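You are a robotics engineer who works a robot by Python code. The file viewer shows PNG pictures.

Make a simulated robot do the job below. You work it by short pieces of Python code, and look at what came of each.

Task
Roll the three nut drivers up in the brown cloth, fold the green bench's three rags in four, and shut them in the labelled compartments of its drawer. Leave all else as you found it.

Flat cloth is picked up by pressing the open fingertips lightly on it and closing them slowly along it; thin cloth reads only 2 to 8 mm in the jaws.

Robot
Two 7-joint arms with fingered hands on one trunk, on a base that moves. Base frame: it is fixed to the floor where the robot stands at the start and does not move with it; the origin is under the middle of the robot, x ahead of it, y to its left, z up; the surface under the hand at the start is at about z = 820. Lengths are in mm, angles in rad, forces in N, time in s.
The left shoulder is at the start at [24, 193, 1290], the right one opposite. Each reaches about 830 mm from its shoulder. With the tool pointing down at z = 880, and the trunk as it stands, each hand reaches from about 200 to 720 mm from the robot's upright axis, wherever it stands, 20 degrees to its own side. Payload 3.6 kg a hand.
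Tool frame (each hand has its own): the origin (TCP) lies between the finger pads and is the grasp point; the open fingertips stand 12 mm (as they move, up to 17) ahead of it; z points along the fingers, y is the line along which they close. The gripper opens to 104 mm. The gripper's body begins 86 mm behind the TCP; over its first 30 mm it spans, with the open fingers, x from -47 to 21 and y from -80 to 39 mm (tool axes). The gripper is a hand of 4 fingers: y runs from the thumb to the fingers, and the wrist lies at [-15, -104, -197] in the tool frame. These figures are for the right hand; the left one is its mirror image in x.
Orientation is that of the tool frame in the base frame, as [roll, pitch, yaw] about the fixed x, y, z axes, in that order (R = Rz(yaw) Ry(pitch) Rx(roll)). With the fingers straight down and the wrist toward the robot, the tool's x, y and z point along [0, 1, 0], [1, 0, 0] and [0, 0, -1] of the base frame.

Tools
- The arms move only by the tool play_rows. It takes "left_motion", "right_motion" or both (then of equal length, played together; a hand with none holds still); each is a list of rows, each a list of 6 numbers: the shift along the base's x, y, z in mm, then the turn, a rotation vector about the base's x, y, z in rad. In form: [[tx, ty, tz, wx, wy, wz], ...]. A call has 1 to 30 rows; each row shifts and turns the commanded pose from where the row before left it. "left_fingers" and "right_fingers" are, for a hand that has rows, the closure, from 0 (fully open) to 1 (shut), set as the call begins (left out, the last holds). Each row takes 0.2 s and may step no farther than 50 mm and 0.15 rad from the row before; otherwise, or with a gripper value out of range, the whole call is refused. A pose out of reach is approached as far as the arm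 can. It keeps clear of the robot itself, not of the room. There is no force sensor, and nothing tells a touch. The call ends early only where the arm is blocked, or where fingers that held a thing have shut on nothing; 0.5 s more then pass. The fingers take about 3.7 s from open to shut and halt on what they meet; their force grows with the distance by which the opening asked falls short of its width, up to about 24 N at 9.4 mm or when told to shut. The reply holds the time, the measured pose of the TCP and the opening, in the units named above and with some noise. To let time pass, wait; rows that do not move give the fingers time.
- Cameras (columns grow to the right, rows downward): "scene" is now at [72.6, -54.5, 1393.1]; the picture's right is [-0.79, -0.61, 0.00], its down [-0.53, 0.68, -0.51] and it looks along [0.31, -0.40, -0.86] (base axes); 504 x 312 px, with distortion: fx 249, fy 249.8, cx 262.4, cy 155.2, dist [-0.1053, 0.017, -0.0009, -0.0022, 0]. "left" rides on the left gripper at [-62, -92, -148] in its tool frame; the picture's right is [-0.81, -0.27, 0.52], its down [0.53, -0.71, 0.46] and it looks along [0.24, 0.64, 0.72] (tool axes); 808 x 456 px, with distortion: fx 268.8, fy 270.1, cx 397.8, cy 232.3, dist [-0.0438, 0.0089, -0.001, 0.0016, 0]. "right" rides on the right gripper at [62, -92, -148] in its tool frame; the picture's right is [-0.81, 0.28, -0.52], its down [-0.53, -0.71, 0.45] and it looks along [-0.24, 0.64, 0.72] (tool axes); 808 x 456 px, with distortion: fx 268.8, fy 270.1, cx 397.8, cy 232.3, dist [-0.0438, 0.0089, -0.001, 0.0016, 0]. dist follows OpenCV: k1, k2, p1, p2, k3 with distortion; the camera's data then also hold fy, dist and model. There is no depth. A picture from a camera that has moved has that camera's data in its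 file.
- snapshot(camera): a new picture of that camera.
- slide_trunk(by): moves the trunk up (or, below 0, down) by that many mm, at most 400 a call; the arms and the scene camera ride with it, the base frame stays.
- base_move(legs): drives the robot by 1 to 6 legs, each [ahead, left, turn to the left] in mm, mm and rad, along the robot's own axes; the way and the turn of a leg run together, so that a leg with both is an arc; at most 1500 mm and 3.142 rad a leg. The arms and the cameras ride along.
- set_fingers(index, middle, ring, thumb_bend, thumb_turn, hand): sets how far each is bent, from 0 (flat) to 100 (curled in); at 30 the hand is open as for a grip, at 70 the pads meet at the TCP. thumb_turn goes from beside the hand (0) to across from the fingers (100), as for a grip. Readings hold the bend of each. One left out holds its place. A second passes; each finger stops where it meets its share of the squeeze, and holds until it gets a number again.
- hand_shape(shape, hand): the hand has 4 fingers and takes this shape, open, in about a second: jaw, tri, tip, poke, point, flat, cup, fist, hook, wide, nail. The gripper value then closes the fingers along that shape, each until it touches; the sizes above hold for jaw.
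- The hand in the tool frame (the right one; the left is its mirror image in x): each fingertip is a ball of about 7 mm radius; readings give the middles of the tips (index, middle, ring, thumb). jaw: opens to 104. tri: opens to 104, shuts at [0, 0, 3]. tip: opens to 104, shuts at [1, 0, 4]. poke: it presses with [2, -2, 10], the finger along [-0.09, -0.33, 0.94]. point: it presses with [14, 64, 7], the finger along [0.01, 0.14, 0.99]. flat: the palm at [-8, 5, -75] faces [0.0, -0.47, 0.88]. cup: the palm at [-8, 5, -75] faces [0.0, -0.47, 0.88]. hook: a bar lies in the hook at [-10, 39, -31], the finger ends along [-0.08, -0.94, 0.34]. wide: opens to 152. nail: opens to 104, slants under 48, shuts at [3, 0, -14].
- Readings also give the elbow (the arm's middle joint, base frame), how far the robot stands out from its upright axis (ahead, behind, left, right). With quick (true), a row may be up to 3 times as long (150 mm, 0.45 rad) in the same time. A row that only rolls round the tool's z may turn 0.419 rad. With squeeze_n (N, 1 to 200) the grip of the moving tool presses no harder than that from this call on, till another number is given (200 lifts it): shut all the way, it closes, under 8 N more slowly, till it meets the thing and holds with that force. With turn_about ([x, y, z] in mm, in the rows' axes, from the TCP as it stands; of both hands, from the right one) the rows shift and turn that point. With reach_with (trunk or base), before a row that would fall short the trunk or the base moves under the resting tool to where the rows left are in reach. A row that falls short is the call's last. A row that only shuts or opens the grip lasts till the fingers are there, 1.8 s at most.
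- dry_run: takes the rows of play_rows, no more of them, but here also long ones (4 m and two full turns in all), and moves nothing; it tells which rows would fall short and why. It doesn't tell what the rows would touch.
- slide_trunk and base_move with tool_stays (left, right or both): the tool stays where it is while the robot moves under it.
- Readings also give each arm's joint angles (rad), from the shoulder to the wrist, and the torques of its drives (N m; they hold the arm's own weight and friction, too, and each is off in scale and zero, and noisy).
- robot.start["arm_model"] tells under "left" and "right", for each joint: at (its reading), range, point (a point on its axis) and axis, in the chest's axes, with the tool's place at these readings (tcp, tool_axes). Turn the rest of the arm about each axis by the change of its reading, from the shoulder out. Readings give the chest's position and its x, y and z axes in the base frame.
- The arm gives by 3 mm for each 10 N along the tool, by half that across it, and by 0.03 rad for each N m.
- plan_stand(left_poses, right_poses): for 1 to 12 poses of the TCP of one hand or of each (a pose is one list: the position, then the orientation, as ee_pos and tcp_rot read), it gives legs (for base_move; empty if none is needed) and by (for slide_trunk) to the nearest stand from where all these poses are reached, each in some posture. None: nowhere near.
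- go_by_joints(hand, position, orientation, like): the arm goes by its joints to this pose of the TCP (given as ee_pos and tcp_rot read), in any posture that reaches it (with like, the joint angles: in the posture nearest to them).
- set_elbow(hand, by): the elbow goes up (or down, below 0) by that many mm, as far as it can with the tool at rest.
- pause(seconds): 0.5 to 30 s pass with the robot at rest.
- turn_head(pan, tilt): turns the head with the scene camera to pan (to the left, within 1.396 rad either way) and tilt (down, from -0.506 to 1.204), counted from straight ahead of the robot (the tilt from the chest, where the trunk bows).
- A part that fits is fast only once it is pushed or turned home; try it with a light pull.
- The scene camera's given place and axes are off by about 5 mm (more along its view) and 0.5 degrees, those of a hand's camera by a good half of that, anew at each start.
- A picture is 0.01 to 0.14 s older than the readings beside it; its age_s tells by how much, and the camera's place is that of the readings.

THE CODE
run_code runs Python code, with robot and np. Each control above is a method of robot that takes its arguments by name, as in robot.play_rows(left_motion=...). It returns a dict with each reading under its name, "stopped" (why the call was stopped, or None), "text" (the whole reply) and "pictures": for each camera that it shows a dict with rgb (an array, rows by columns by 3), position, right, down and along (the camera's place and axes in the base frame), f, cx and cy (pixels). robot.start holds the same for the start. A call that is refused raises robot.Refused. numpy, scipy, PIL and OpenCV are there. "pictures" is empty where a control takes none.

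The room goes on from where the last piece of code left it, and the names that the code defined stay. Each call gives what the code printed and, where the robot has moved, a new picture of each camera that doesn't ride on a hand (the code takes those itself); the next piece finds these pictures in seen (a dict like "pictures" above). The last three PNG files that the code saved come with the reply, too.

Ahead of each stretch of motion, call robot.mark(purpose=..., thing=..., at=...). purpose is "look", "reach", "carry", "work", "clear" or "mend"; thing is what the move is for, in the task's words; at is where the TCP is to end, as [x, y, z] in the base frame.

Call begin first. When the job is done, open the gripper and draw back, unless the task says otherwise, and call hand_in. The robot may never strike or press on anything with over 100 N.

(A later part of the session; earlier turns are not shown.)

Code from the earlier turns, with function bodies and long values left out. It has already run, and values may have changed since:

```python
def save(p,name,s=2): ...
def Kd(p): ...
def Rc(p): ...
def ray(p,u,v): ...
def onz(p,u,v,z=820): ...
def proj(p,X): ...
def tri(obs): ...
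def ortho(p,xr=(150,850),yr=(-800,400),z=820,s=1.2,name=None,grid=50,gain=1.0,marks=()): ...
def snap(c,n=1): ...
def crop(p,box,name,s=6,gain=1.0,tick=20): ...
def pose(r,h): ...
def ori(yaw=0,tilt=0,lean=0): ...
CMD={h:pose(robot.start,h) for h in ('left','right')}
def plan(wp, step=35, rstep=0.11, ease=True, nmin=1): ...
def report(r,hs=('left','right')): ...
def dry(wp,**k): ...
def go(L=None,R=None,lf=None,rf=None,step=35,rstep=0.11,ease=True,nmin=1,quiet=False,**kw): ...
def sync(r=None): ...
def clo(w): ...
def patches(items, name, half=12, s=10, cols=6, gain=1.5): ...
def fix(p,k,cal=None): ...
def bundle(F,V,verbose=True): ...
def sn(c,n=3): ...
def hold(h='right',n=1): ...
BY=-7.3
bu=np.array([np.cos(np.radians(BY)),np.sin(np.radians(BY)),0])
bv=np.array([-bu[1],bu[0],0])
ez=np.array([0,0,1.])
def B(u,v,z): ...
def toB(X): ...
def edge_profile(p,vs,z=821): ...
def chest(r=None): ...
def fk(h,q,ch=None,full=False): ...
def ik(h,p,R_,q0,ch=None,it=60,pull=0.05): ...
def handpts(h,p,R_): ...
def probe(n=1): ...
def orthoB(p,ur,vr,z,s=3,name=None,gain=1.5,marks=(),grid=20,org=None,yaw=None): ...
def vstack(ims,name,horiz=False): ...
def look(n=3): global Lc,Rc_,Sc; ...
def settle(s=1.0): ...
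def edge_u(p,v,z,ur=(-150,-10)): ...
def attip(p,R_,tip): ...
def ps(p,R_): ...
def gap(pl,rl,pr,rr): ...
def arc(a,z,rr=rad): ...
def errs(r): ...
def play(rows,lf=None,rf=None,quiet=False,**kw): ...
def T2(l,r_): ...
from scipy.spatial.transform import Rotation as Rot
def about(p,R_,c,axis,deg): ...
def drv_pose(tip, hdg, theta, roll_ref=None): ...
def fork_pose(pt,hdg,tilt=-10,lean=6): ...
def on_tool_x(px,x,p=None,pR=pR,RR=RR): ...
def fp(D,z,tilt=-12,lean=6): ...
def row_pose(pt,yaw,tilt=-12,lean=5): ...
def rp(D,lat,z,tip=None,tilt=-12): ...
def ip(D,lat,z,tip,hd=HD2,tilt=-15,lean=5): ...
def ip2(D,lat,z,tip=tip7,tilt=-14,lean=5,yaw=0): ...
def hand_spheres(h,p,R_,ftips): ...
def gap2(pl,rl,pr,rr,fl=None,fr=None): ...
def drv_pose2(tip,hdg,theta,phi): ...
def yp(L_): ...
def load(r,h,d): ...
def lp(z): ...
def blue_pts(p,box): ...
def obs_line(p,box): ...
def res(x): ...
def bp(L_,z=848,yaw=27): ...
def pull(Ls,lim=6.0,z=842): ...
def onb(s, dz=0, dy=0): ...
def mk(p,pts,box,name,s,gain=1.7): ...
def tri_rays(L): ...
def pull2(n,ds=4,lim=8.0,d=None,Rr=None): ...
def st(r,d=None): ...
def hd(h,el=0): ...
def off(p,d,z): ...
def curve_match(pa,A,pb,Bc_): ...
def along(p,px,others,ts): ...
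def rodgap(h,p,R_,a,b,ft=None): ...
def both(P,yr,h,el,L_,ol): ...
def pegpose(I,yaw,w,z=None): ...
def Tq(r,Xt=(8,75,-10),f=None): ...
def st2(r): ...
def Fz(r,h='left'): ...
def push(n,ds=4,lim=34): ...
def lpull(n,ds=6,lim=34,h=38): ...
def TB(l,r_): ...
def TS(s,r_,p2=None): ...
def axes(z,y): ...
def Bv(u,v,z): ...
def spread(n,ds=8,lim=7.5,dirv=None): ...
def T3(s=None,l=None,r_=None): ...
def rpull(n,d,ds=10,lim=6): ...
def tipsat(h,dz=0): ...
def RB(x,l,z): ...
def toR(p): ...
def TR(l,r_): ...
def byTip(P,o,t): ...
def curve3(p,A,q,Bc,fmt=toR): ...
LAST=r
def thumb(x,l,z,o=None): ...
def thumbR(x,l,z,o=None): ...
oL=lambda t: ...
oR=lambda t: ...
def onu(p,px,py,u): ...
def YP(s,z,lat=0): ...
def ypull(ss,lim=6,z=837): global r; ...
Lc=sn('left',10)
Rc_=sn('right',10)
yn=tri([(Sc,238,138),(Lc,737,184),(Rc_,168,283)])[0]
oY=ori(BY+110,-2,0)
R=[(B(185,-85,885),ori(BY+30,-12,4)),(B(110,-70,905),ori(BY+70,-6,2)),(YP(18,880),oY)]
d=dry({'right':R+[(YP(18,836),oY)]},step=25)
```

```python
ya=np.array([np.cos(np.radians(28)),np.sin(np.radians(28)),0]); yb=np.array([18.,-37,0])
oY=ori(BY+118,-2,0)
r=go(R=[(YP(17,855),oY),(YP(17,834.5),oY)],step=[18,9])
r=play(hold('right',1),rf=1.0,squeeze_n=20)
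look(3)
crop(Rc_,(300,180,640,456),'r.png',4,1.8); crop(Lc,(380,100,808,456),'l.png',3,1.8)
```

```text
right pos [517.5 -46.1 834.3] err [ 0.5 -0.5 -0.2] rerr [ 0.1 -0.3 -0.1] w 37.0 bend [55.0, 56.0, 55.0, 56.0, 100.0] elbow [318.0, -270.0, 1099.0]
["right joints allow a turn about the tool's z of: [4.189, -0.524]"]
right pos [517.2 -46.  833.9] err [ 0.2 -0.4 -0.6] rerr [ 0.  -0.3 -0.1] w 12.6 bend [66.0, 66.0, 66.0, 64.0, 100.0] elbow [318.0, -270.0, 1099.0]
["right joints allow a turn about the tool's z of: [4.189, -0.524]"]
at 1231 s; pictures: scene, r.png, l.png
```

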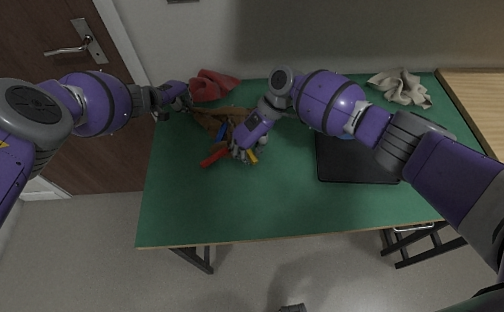

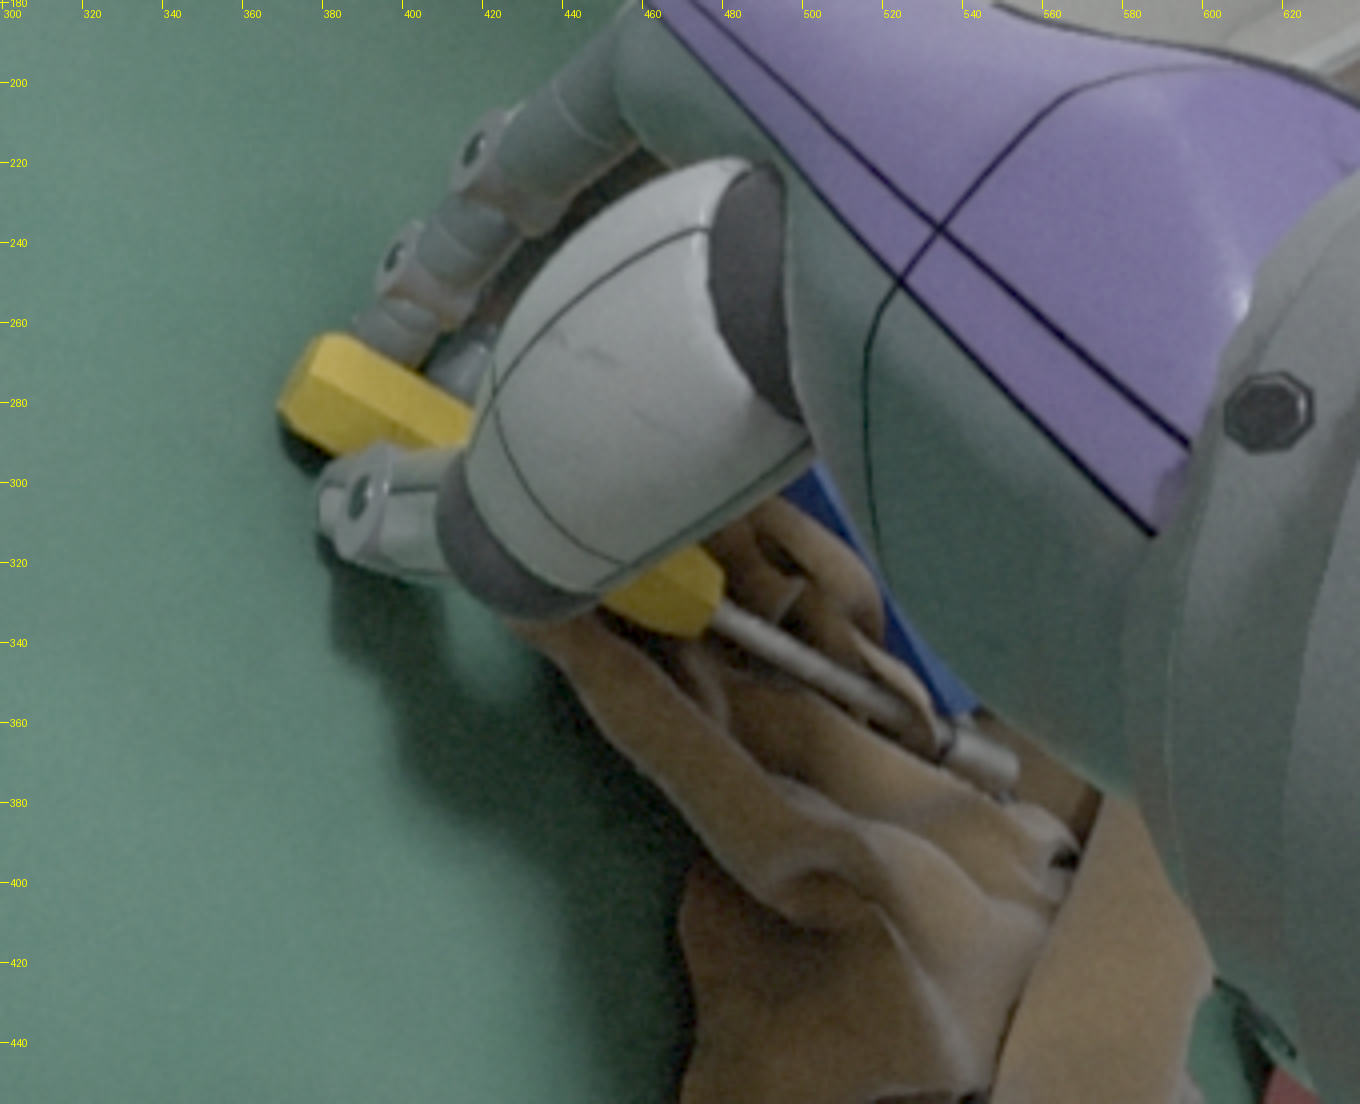

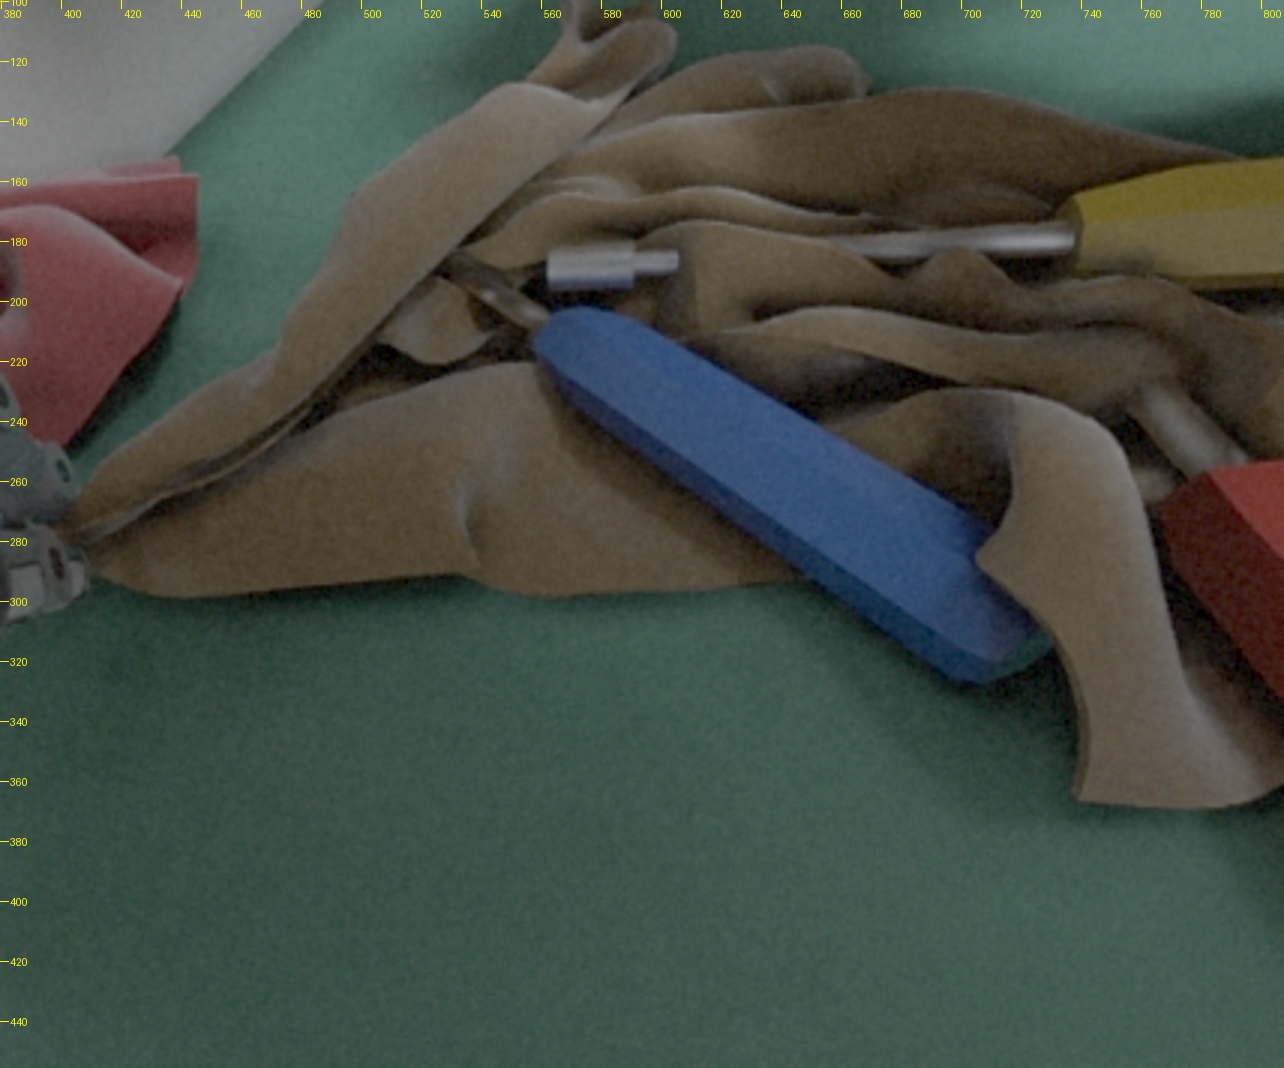

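```python
tip=tri([(Lc,562,188),(Rc_,552,373)])[0]; nk=tri([(Lc,737,178),(Rc_,478,333)])[0]
print(toB(tip).round(),toB(nk).round())
p0,R0_=pose(LAST,'right'); tipT=R0_.inv().apply(tip-p0); axT=R0_.inv().apply((tip-nk)/np.linalg.norm(tip-nk)); print(tipT.round(),axT.round(2))
def drv(tipP,yaw,pitch,roll=0):
    # pose of the hand that puts the held driver's tip at tipP, heading yaw (B), pitch up
    a=np.array([np.cos(np.radians(yaw))*np.cos(np.radians(pitch)),np.sin(np.radians(yaw))*np.cos(np.radians(pitch)),np.sin(np.radians(pitch))]); a=Bv(*a)
    s=np.cross(ez,a); s/=np.linalg.norm(s)
    a0=R0_.apply(axT); s0=np.cross(ez,a0); s0/=np.linalg.norm(s0)
    M=Rot.from_matrix(np.c_[a,s,np.cross(a,s)]@np.c_[a0,s0,np.cross(a0,s0)].T)
    Rr=Rot.from_rotvec(a*np.radians(roll))*M*R0_
    return tipP-Rr.apply(tipT),Rr
a0=R0_.apply(axT); print(np.degrees(np.arctan2(a0@bv,a0@bu)),np.degrees(np.arcsin(a0[2])))
```

```text
[162.  31. 842.] [ 94.  -2. 837.]
[-142.   -7.   -8.] [-1.   -0.03 -0.07]
26.159722700098996 4.4396312532466045
at 1231 s; pictures: none, as the robot has not moved
```

```python
R=[drv(B(166,33,833),26,-8),drv(B(124,12,832),26,-10)]
print([toB(p).round() for p,_ in R])
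r=go(R=R,step=[6,7])
look(3)
crop(Rc_,(300,180,640,456),'r.png',4,1.8); crop(Lc,(380,100,808,456),'l.png',3,1.8)
```

```text
[array([ 39., -26., 855.]), array([ -3., -47., 859.])]
right pos [479.4 -58.5 859.2] err [ 0.1  0.2 -0. ] rerr [ 0.2 -0.2  0.2] w 12.3 bend [66.0, 66.0, 66.0, 64.0, 100.0] elbow [326.0, -270.0, 1110.0]
["right joints allow a turn about the tool's z of: [4.014, -0.524]"]
at 1234 s; pictures: scene, r.png, l.png
```

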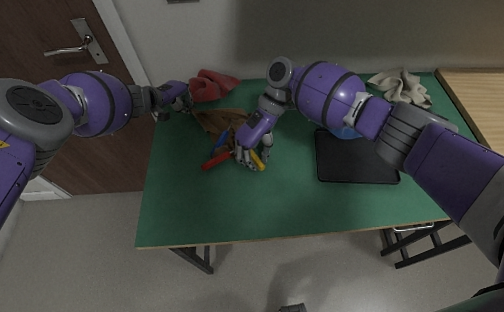

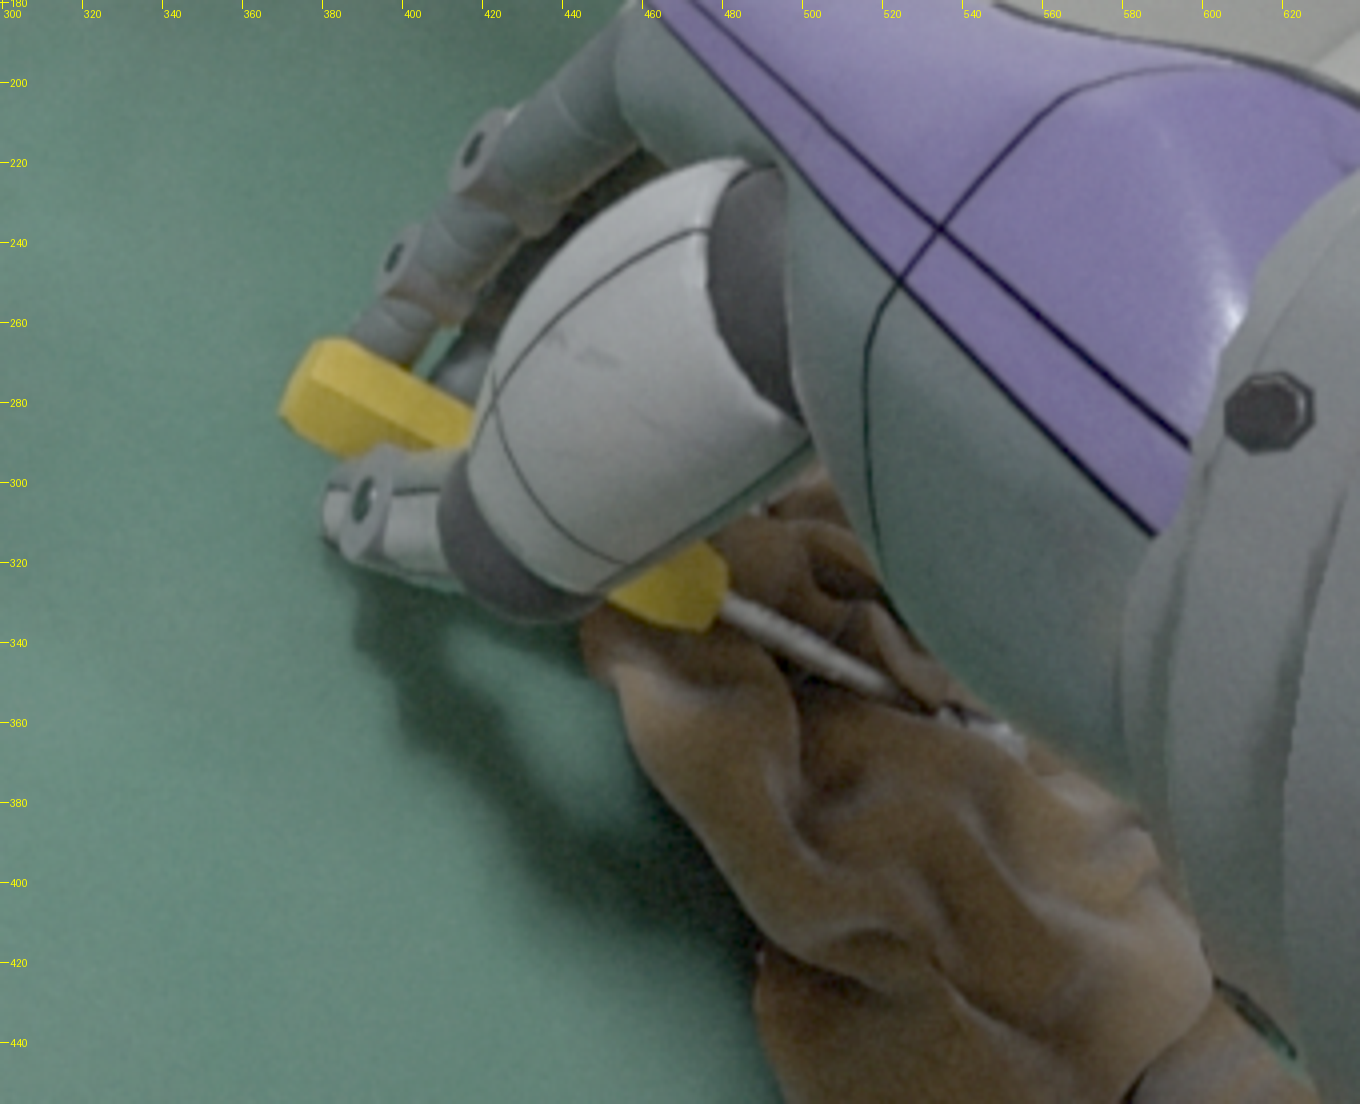

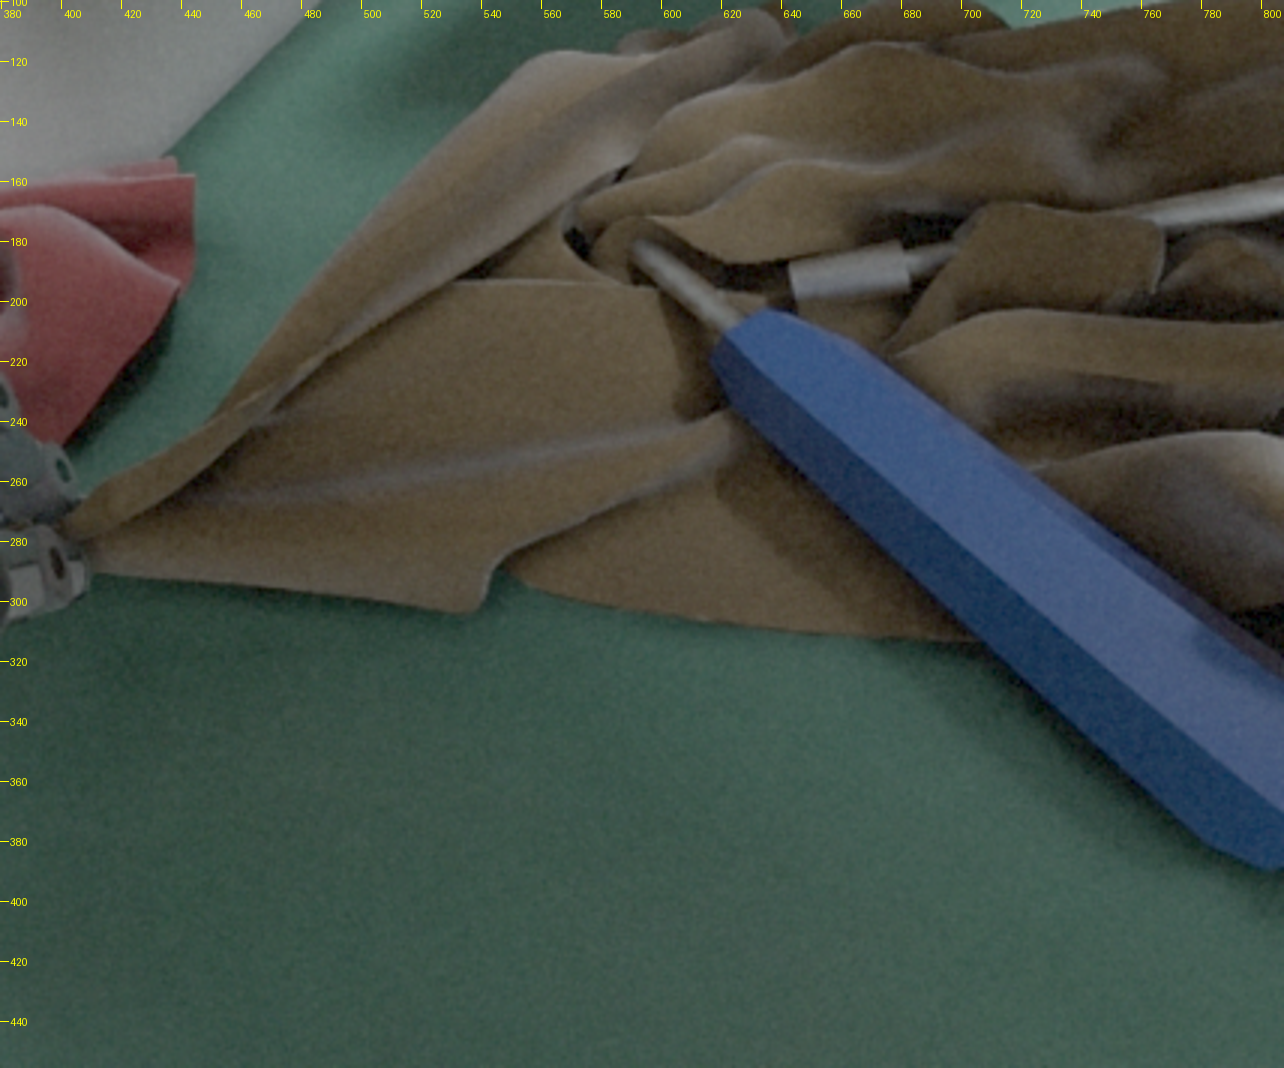

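```python
def errs(r):
    return toB(pose(r,'left')[0])-toB(CMD['left'][0]), toB(pose(r,'right')[0])-toB(CMD['right'][0])
def tug(n,d,dl,dr,lim,drop=0.5,sq=24):
    global r
    top=0
    for i in range(n):
        r=go(L=[(CMD['left'][0]+d*dl,CMD['left'][1])],R=[(CMD['right'][0]-d*dr,CMD['right'][1])],step=8,quiet=True,squeeze_n=sq)
        eL,eR=errs(r); e=-(Bv(*(eL-eR))@d)
        print(i,'e',round(e,1),r['right_gripper_width'],r['right_bend'][:4],r['left_bend'][:4],r['stopped'])
        if r['stopped'] or e>lim or (top>4 and e<top*drop): break
        top=max(top,e)
d=Bv(np.cos(np.radians(45)),np.sin(np.radians(45)),0.12); d/=np.linalg.norm(d)
Rr=drv(B(95,-18,850),44,3); Lk=(B(205,98,870),ori(BY-30,-14,-4))
dd=dry({'left':[Lk,(Lk[0]+d*45,Lk[1])],'right':[Rr,(Rr[0]-d*45,Rr[1])]},step=16); print(toB(Rr[0]).round(),gap2(*Lk,*Rr))
if 'every row' in dd['text']:
    r=go(L=[Lk],R=[Rr],step=12)
    tug(9,d,5,5,16)
    look(3)
    crop(Rc_,(300,180,640,456),'r.png',4,1.8); crop(Lc,(380,100,808,456),'l.png',3,1.8)
```

```text
dry 9 left hand would fall short: row 9 (row 9: the arm is stretched; short by 12.0 mm and 0.0 rad; the last pose is in reach with the trunk moved by -100.0 mm; with reach_with the robot looks for a place from which the rows are in reach)
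left fingertips at the last pose, as now bent (base frame): [[738.0, 78.0, 873.0], [747.0, 91.0, 872.0], [756.0, 108.0, 873.0], [735.0, 89.0, 873.0]]
right fingertips at the last pose, as now bent (base frame): [[417.0, -147.0, 837.0], [429.0, -136.0, 837.0], [443.0, -125.0, 840.0], [439.0, -165.0, 837.0]]
[  -9. -115.  845.] (np.float64(175.0), 28, 23)
at 1234 s; pictures: scene
```

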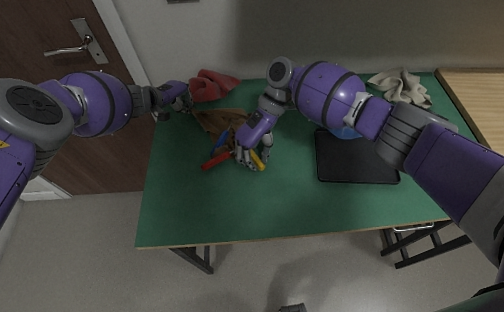

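```python
d=Bv(np.cos(np.radians(47)),np.sin(np.radians(47)),0.05); d/=np.linalg.norm(d)
Rr=drv(B(48,-2,858),46,2); Lk=(B(150,112,872),ori(BY-30,-10,-4))
dd=dry({'left':[Lk,(Lk[0]+d*45,Lk[1])],'right':[Rr,(Rr[0]-d*45,Rr[1])]},step=16); print(toB(Rr[0]).round(),gap2(*Lk,*Rr))
if 'every row' in dd['text']:
    r=go(L=[Lk],R=[Rr],step=14)
    tug(9,d,5,5,16)
    look(3)
    crop(Rc_,(300,180,640,456),'r.png',4,1.8); crop(Lc,(380,100,808,456),'l.png',3,1.8)
```

```text
dry 9 every row is in reach
left fingertips at the last pose, as now bent (base frame): [[685.0, 100.0, 871.0], [694.0, 113.0, 871.0], [703.0, 131.0, 872.0], [682.0, 111.0, 872.0]]
right fingertips at the last pose, as now bent (base frame): [[376.0, -131.0, 850.0], [388.0, -119.0, 851.0], [401.0, -108.0, 853.0], [398.0, -148.0, 850.0]]
[ -53. -102.  856.] (np.float64(170.2), 28, 23)
left pos [651.   80.2 871.7] err [ 0.1  0.8 -0.3] rerr [ 0.   0.  -0.2] w 0.0 bend [68.0, 71.0, 72.0, 70.0, 100.0] elbow [373.0, 292.0, 1241.0]
right pos [ 422.6 -107.   855.4] err [ 0.1  0.5 -0.2] rerr [-0.2  0.1 -0.1] w 12.3 bend [66.0, 66.0, 66.0, 64.0, 100.0] elbow [281.0, -343.0, 1101.0]
["left joints allow a turn about the tool's z of: [0.698, -2.094]", "right joints allow a turn about the tool's z of: [3.491, -1.92]"]
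0 e 1.9 11.8 [66.0, 67.0, 67.0, 64.0] [68.0, 71.0, 72.0, 70.0] None
1 e 5.5 11.5 [66.0, 67.0, 66.0, 63.0] [68.0, 71.0, 72.0, 70.0] None
2 e 8.9 11.5 [66.0, 66.0, 66.0, 63.0] [68.0, 71.0, 72.0, 70.0] None
3 e 11.8 11.5 [67.0, 67.0, 66.0, 63.0] [68.0, 71.0, 72.0, 70.0] None
4 e 9.8 11.5 [67.0, 67.0, 66.0, 63.0] [68.0, 71.0, 72.0, 70.0] None
5 e 13.7 11.2 [67.0, 67.0, 66.0, 63.0] [68.0, 71.0, 72.0, 70.0] None
6 e 0.7 10.6 [66.0, 67.0, 66.0, 63.0] [68.0, 71.0, 72.0, 70.0] None
at 1241 s; pictures: scene, r.png, l.png
```

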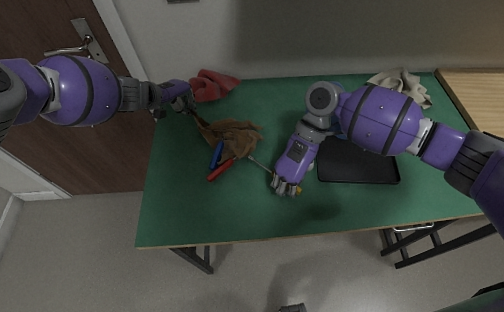

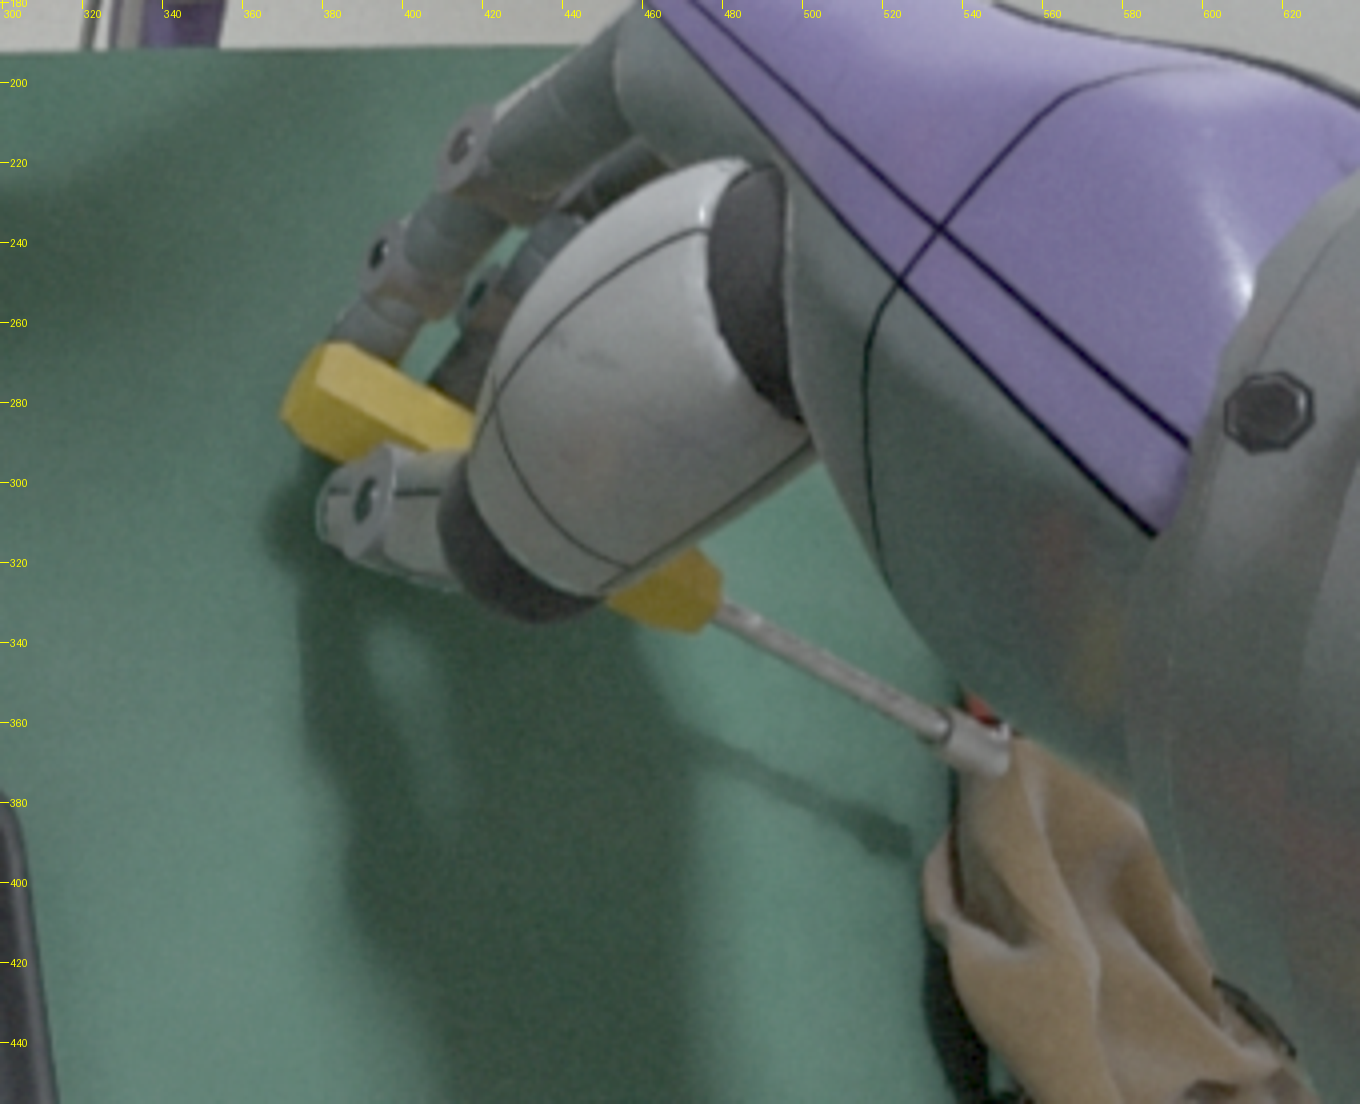

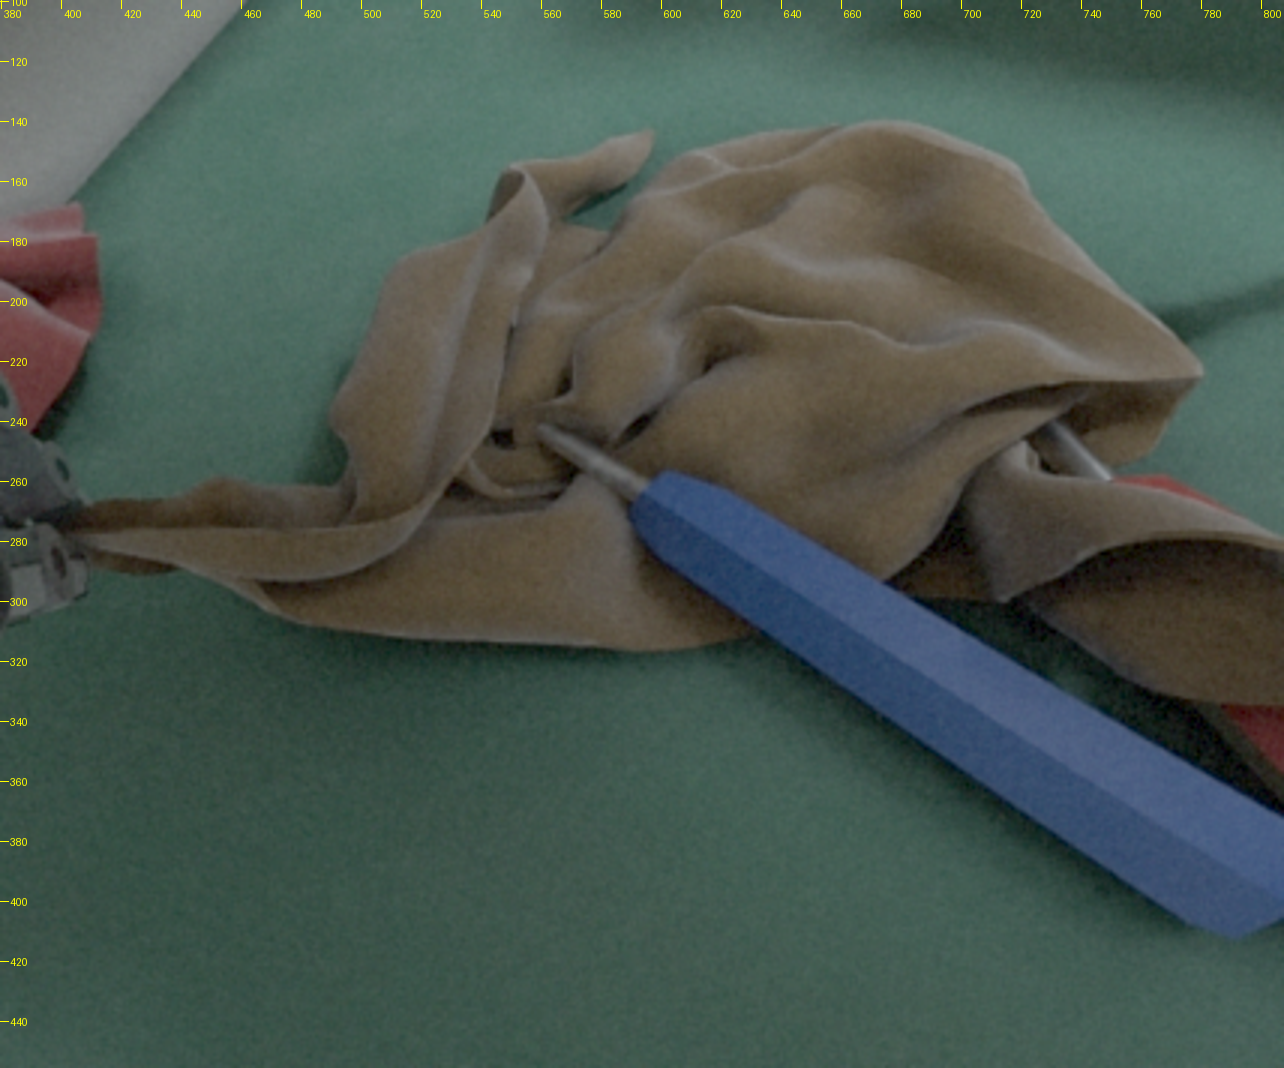

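```python
Ra=drv(B(40,-130,885),50,0); Rb=drv(B(62,-232,862),52,0); Rc=drv(B(62,-232,832.5),52,0)
print([toB(p).round(1) for p,_ in (Ra,Rb,Rc)])
dd=dry({'right':[Ra,Rb,Rc]},step=25)
if 'every row' in dd['text']:
    robot.mark(purpose='mend',thing='yellow nut driver: park it in the tray',at=list(map(float,Rc[0])))
    r=go(R=[Ra,Rb,(Rc[0]+[0,0,8],Rc[1])],step=[25,25,10])
    look(3)
    crop(Rc_,(250,130,640,456),'r.png',3,1.8); crop(Sc,(170,90,410,220),'s.png',6,1.5)
```

```text
[array([ -53.5, -237.3,  887.5]), array([ -27.7, -342.5,  864.5]), array([ -27.7, -342.5,  835. ])]
dry 12 every row is in reach
right fingertips at the last pose, as now bent (base frame): [[403.0, -348.0, 833.0], [416.0, -333.0, 832.0], [427.0, -321.0, 834.0], [429.0, -361.0, 832.0]]
right pos [ 417.6 -348.5  843.8] err [0.7 0.3 0.8] rerr [ 0.  -0.2 -0.1] w 10.6 bend [66.0, 67.0, 66.0, 63.0, 100.0] elbow [247.0, -411.0, 1139.0]
["right joints allow a turn about the tool's z of: [1.745, -1.047]"]
Traceback (most recent call last):
  File "code384", line 7, in <module>
    look(3)
    ~~~~^^^
  File "code37", line 8, in look
    Lc=sn('left',n); Rc_=sn('right',n); Sc=sn('scene',n+2)
  File "code10", line 2, in sn
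    def sn(c,n=3): return fix(snap(c,n),c[0].upper())
                          ~~~^^^^^^^^^^^^^^^^^^^^^^^^
  File "code9", line 8, in fix
    c=(cal or CAL)[k]; M=Rc(p); U,_,Vt=np.linalg.svd(M); M=U@Vt
                         ~~^^^
TypeError: 'tuple' object is not callable
at 1245 s; pictures: scene
```

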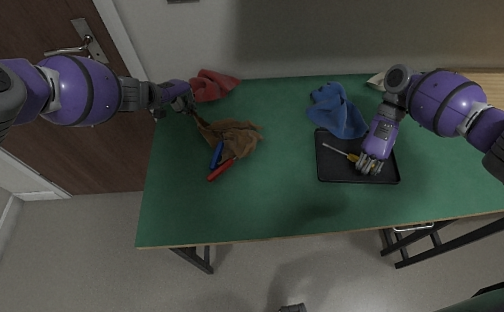

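```python
Ypark=Rc
def Rc(p): return np.array([p['right'],p['down'],p['along']],float)
r=go(R=[(Ypark[0]+[0,0,1.0],Ypark[1])],step=5)
r=play(hold('right',1),rf=clo(36))
look(3)
orthoB(Sc,(-80,220),(-100,180),832,4,'a.png',1.8); crop(Rc_,(250,130,808,456),'r.png',2,1.8)
print(T3((209,179),None,None) if 0 else '', toB(onz(Sc,209.5,179,831)).round(), toB(onz(Sc,232,160,833)).round())
print('bneck',T3((221.5,142),(595,267),None),'bbutt',T3((211,170),(800,400),None))
```

```text
right pos [ 417.9 -347.8  838.1] err [1.  1.  2.1] rerr [ 0.  -0.2 -0.1] w 10.6 bend [66.0, 67.0, 66.0, 63.0, 100.0] elbow [249.0, -408.0, 1136.0]
["right joints allow a turn about the tool's z of: [1.745, -1.047]"]
right pos [ 417.9 -347.8  838.3] err [1.  1.  2.3] rerr [-0.1 -0.3 -0.1] w 39.2 bend [56.0, 57.0, 56.0, 54.0, 100.0] elbow [248.0, -409.0, 1136.0]
["right joints allow a turn about the tool's z of: [1.745, -1.047]"]
 [-27.  80. 831.] [ 25.  22. 833.]
bneck (array([ 87.,  52., 832.]), array([0.8, 0.8]), 129) bbutt (array([  4.,  77., 825.]), array([1.2, 1.2]), 187)
at 1248 s; pictures: scene, a.png, r.png
```

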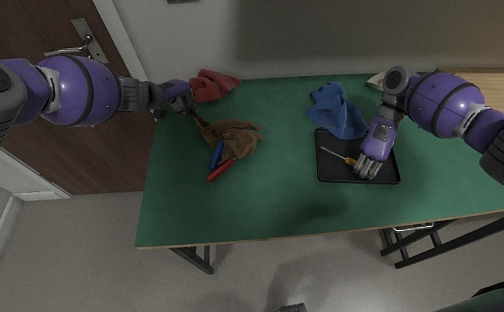

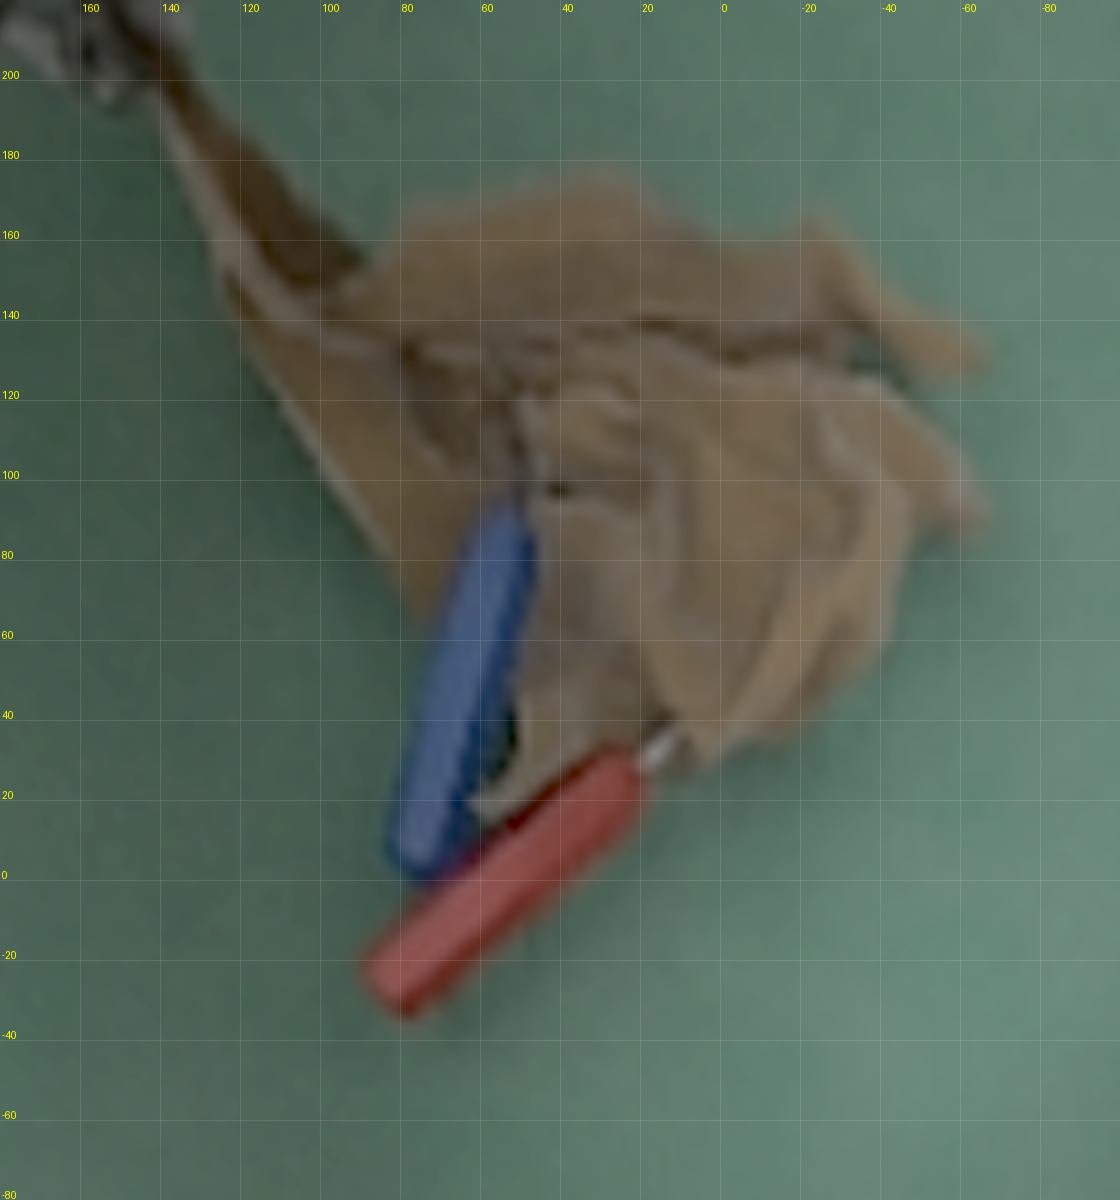

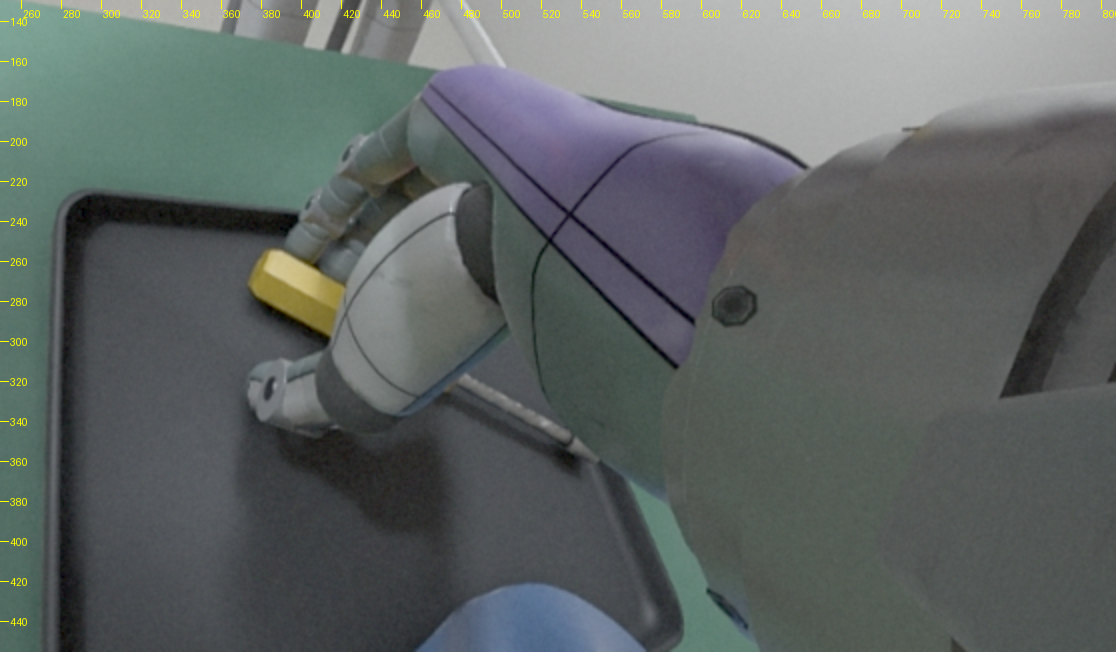

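```python
ya=np.array([0.67,-0.743,0]); yb=np.array([-27.,84,0])   # red; YP lat>0 is the near side here
oD=ori(BY+42,-2,0)
R=[(Ypark[0]+[0,0,50],Ypark[1]),(B(-50,-100,915),ori(BY+80,-2,0)),(YP(-18,880),oD)]
dd=dry({'right':R+[(YP(-18,836),oD)]},step=30,rstep=0.14)
for b in R: print(gap2(*CMD['left'],*b))
if 'every row' in dd['text']:
    robot.mark(purpose='mend',thing='red nut driver: draw it out of the cloth',at=list(map(float,YP(20,835))))
    r=go(R=R,rf=clo(38),step=[20,35,30],rstep=0.14)
    look(3)
    tp=tipsat('right',44)
    mk(Rc_,tp,(260,140,600,420),'r.png',4); orthoB(Rc_,(-80,100),(0,160),832,6,'a.png',1.8,marks=tp); orthoB(Lc,(-80,100),(0,160),832,6,'b.png',1.8,marks=tp)
```

```text
dry 21 every row is in reach
right fingertips at the last pose, as now bent (base frame): [[479.0, 108.0, 834.0], [489.0, 94.0, 834.0], [498.0, 81.0, 837.0], [438.0, 72.0, 833.0]]
(np.float64(418.8), 28, 23)
(np.float64(201.2), 28, 12)
(np.float64(48.6), 28, 19)
right pos [462.5  89.3 881.4] err [1.  0.4 1.4] rerr [-0.1  0.2  0.3] w 37.8 bend [55.0, 56.0, 55.0, 56.0, 100.0] elbow [249.0, -240.0, 1027.0]
["right joints allow a turn about the tool's z of: [1.571, -2.443]"]
at 1252 s; pictures: scene, r.png, a.png, b.png
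```

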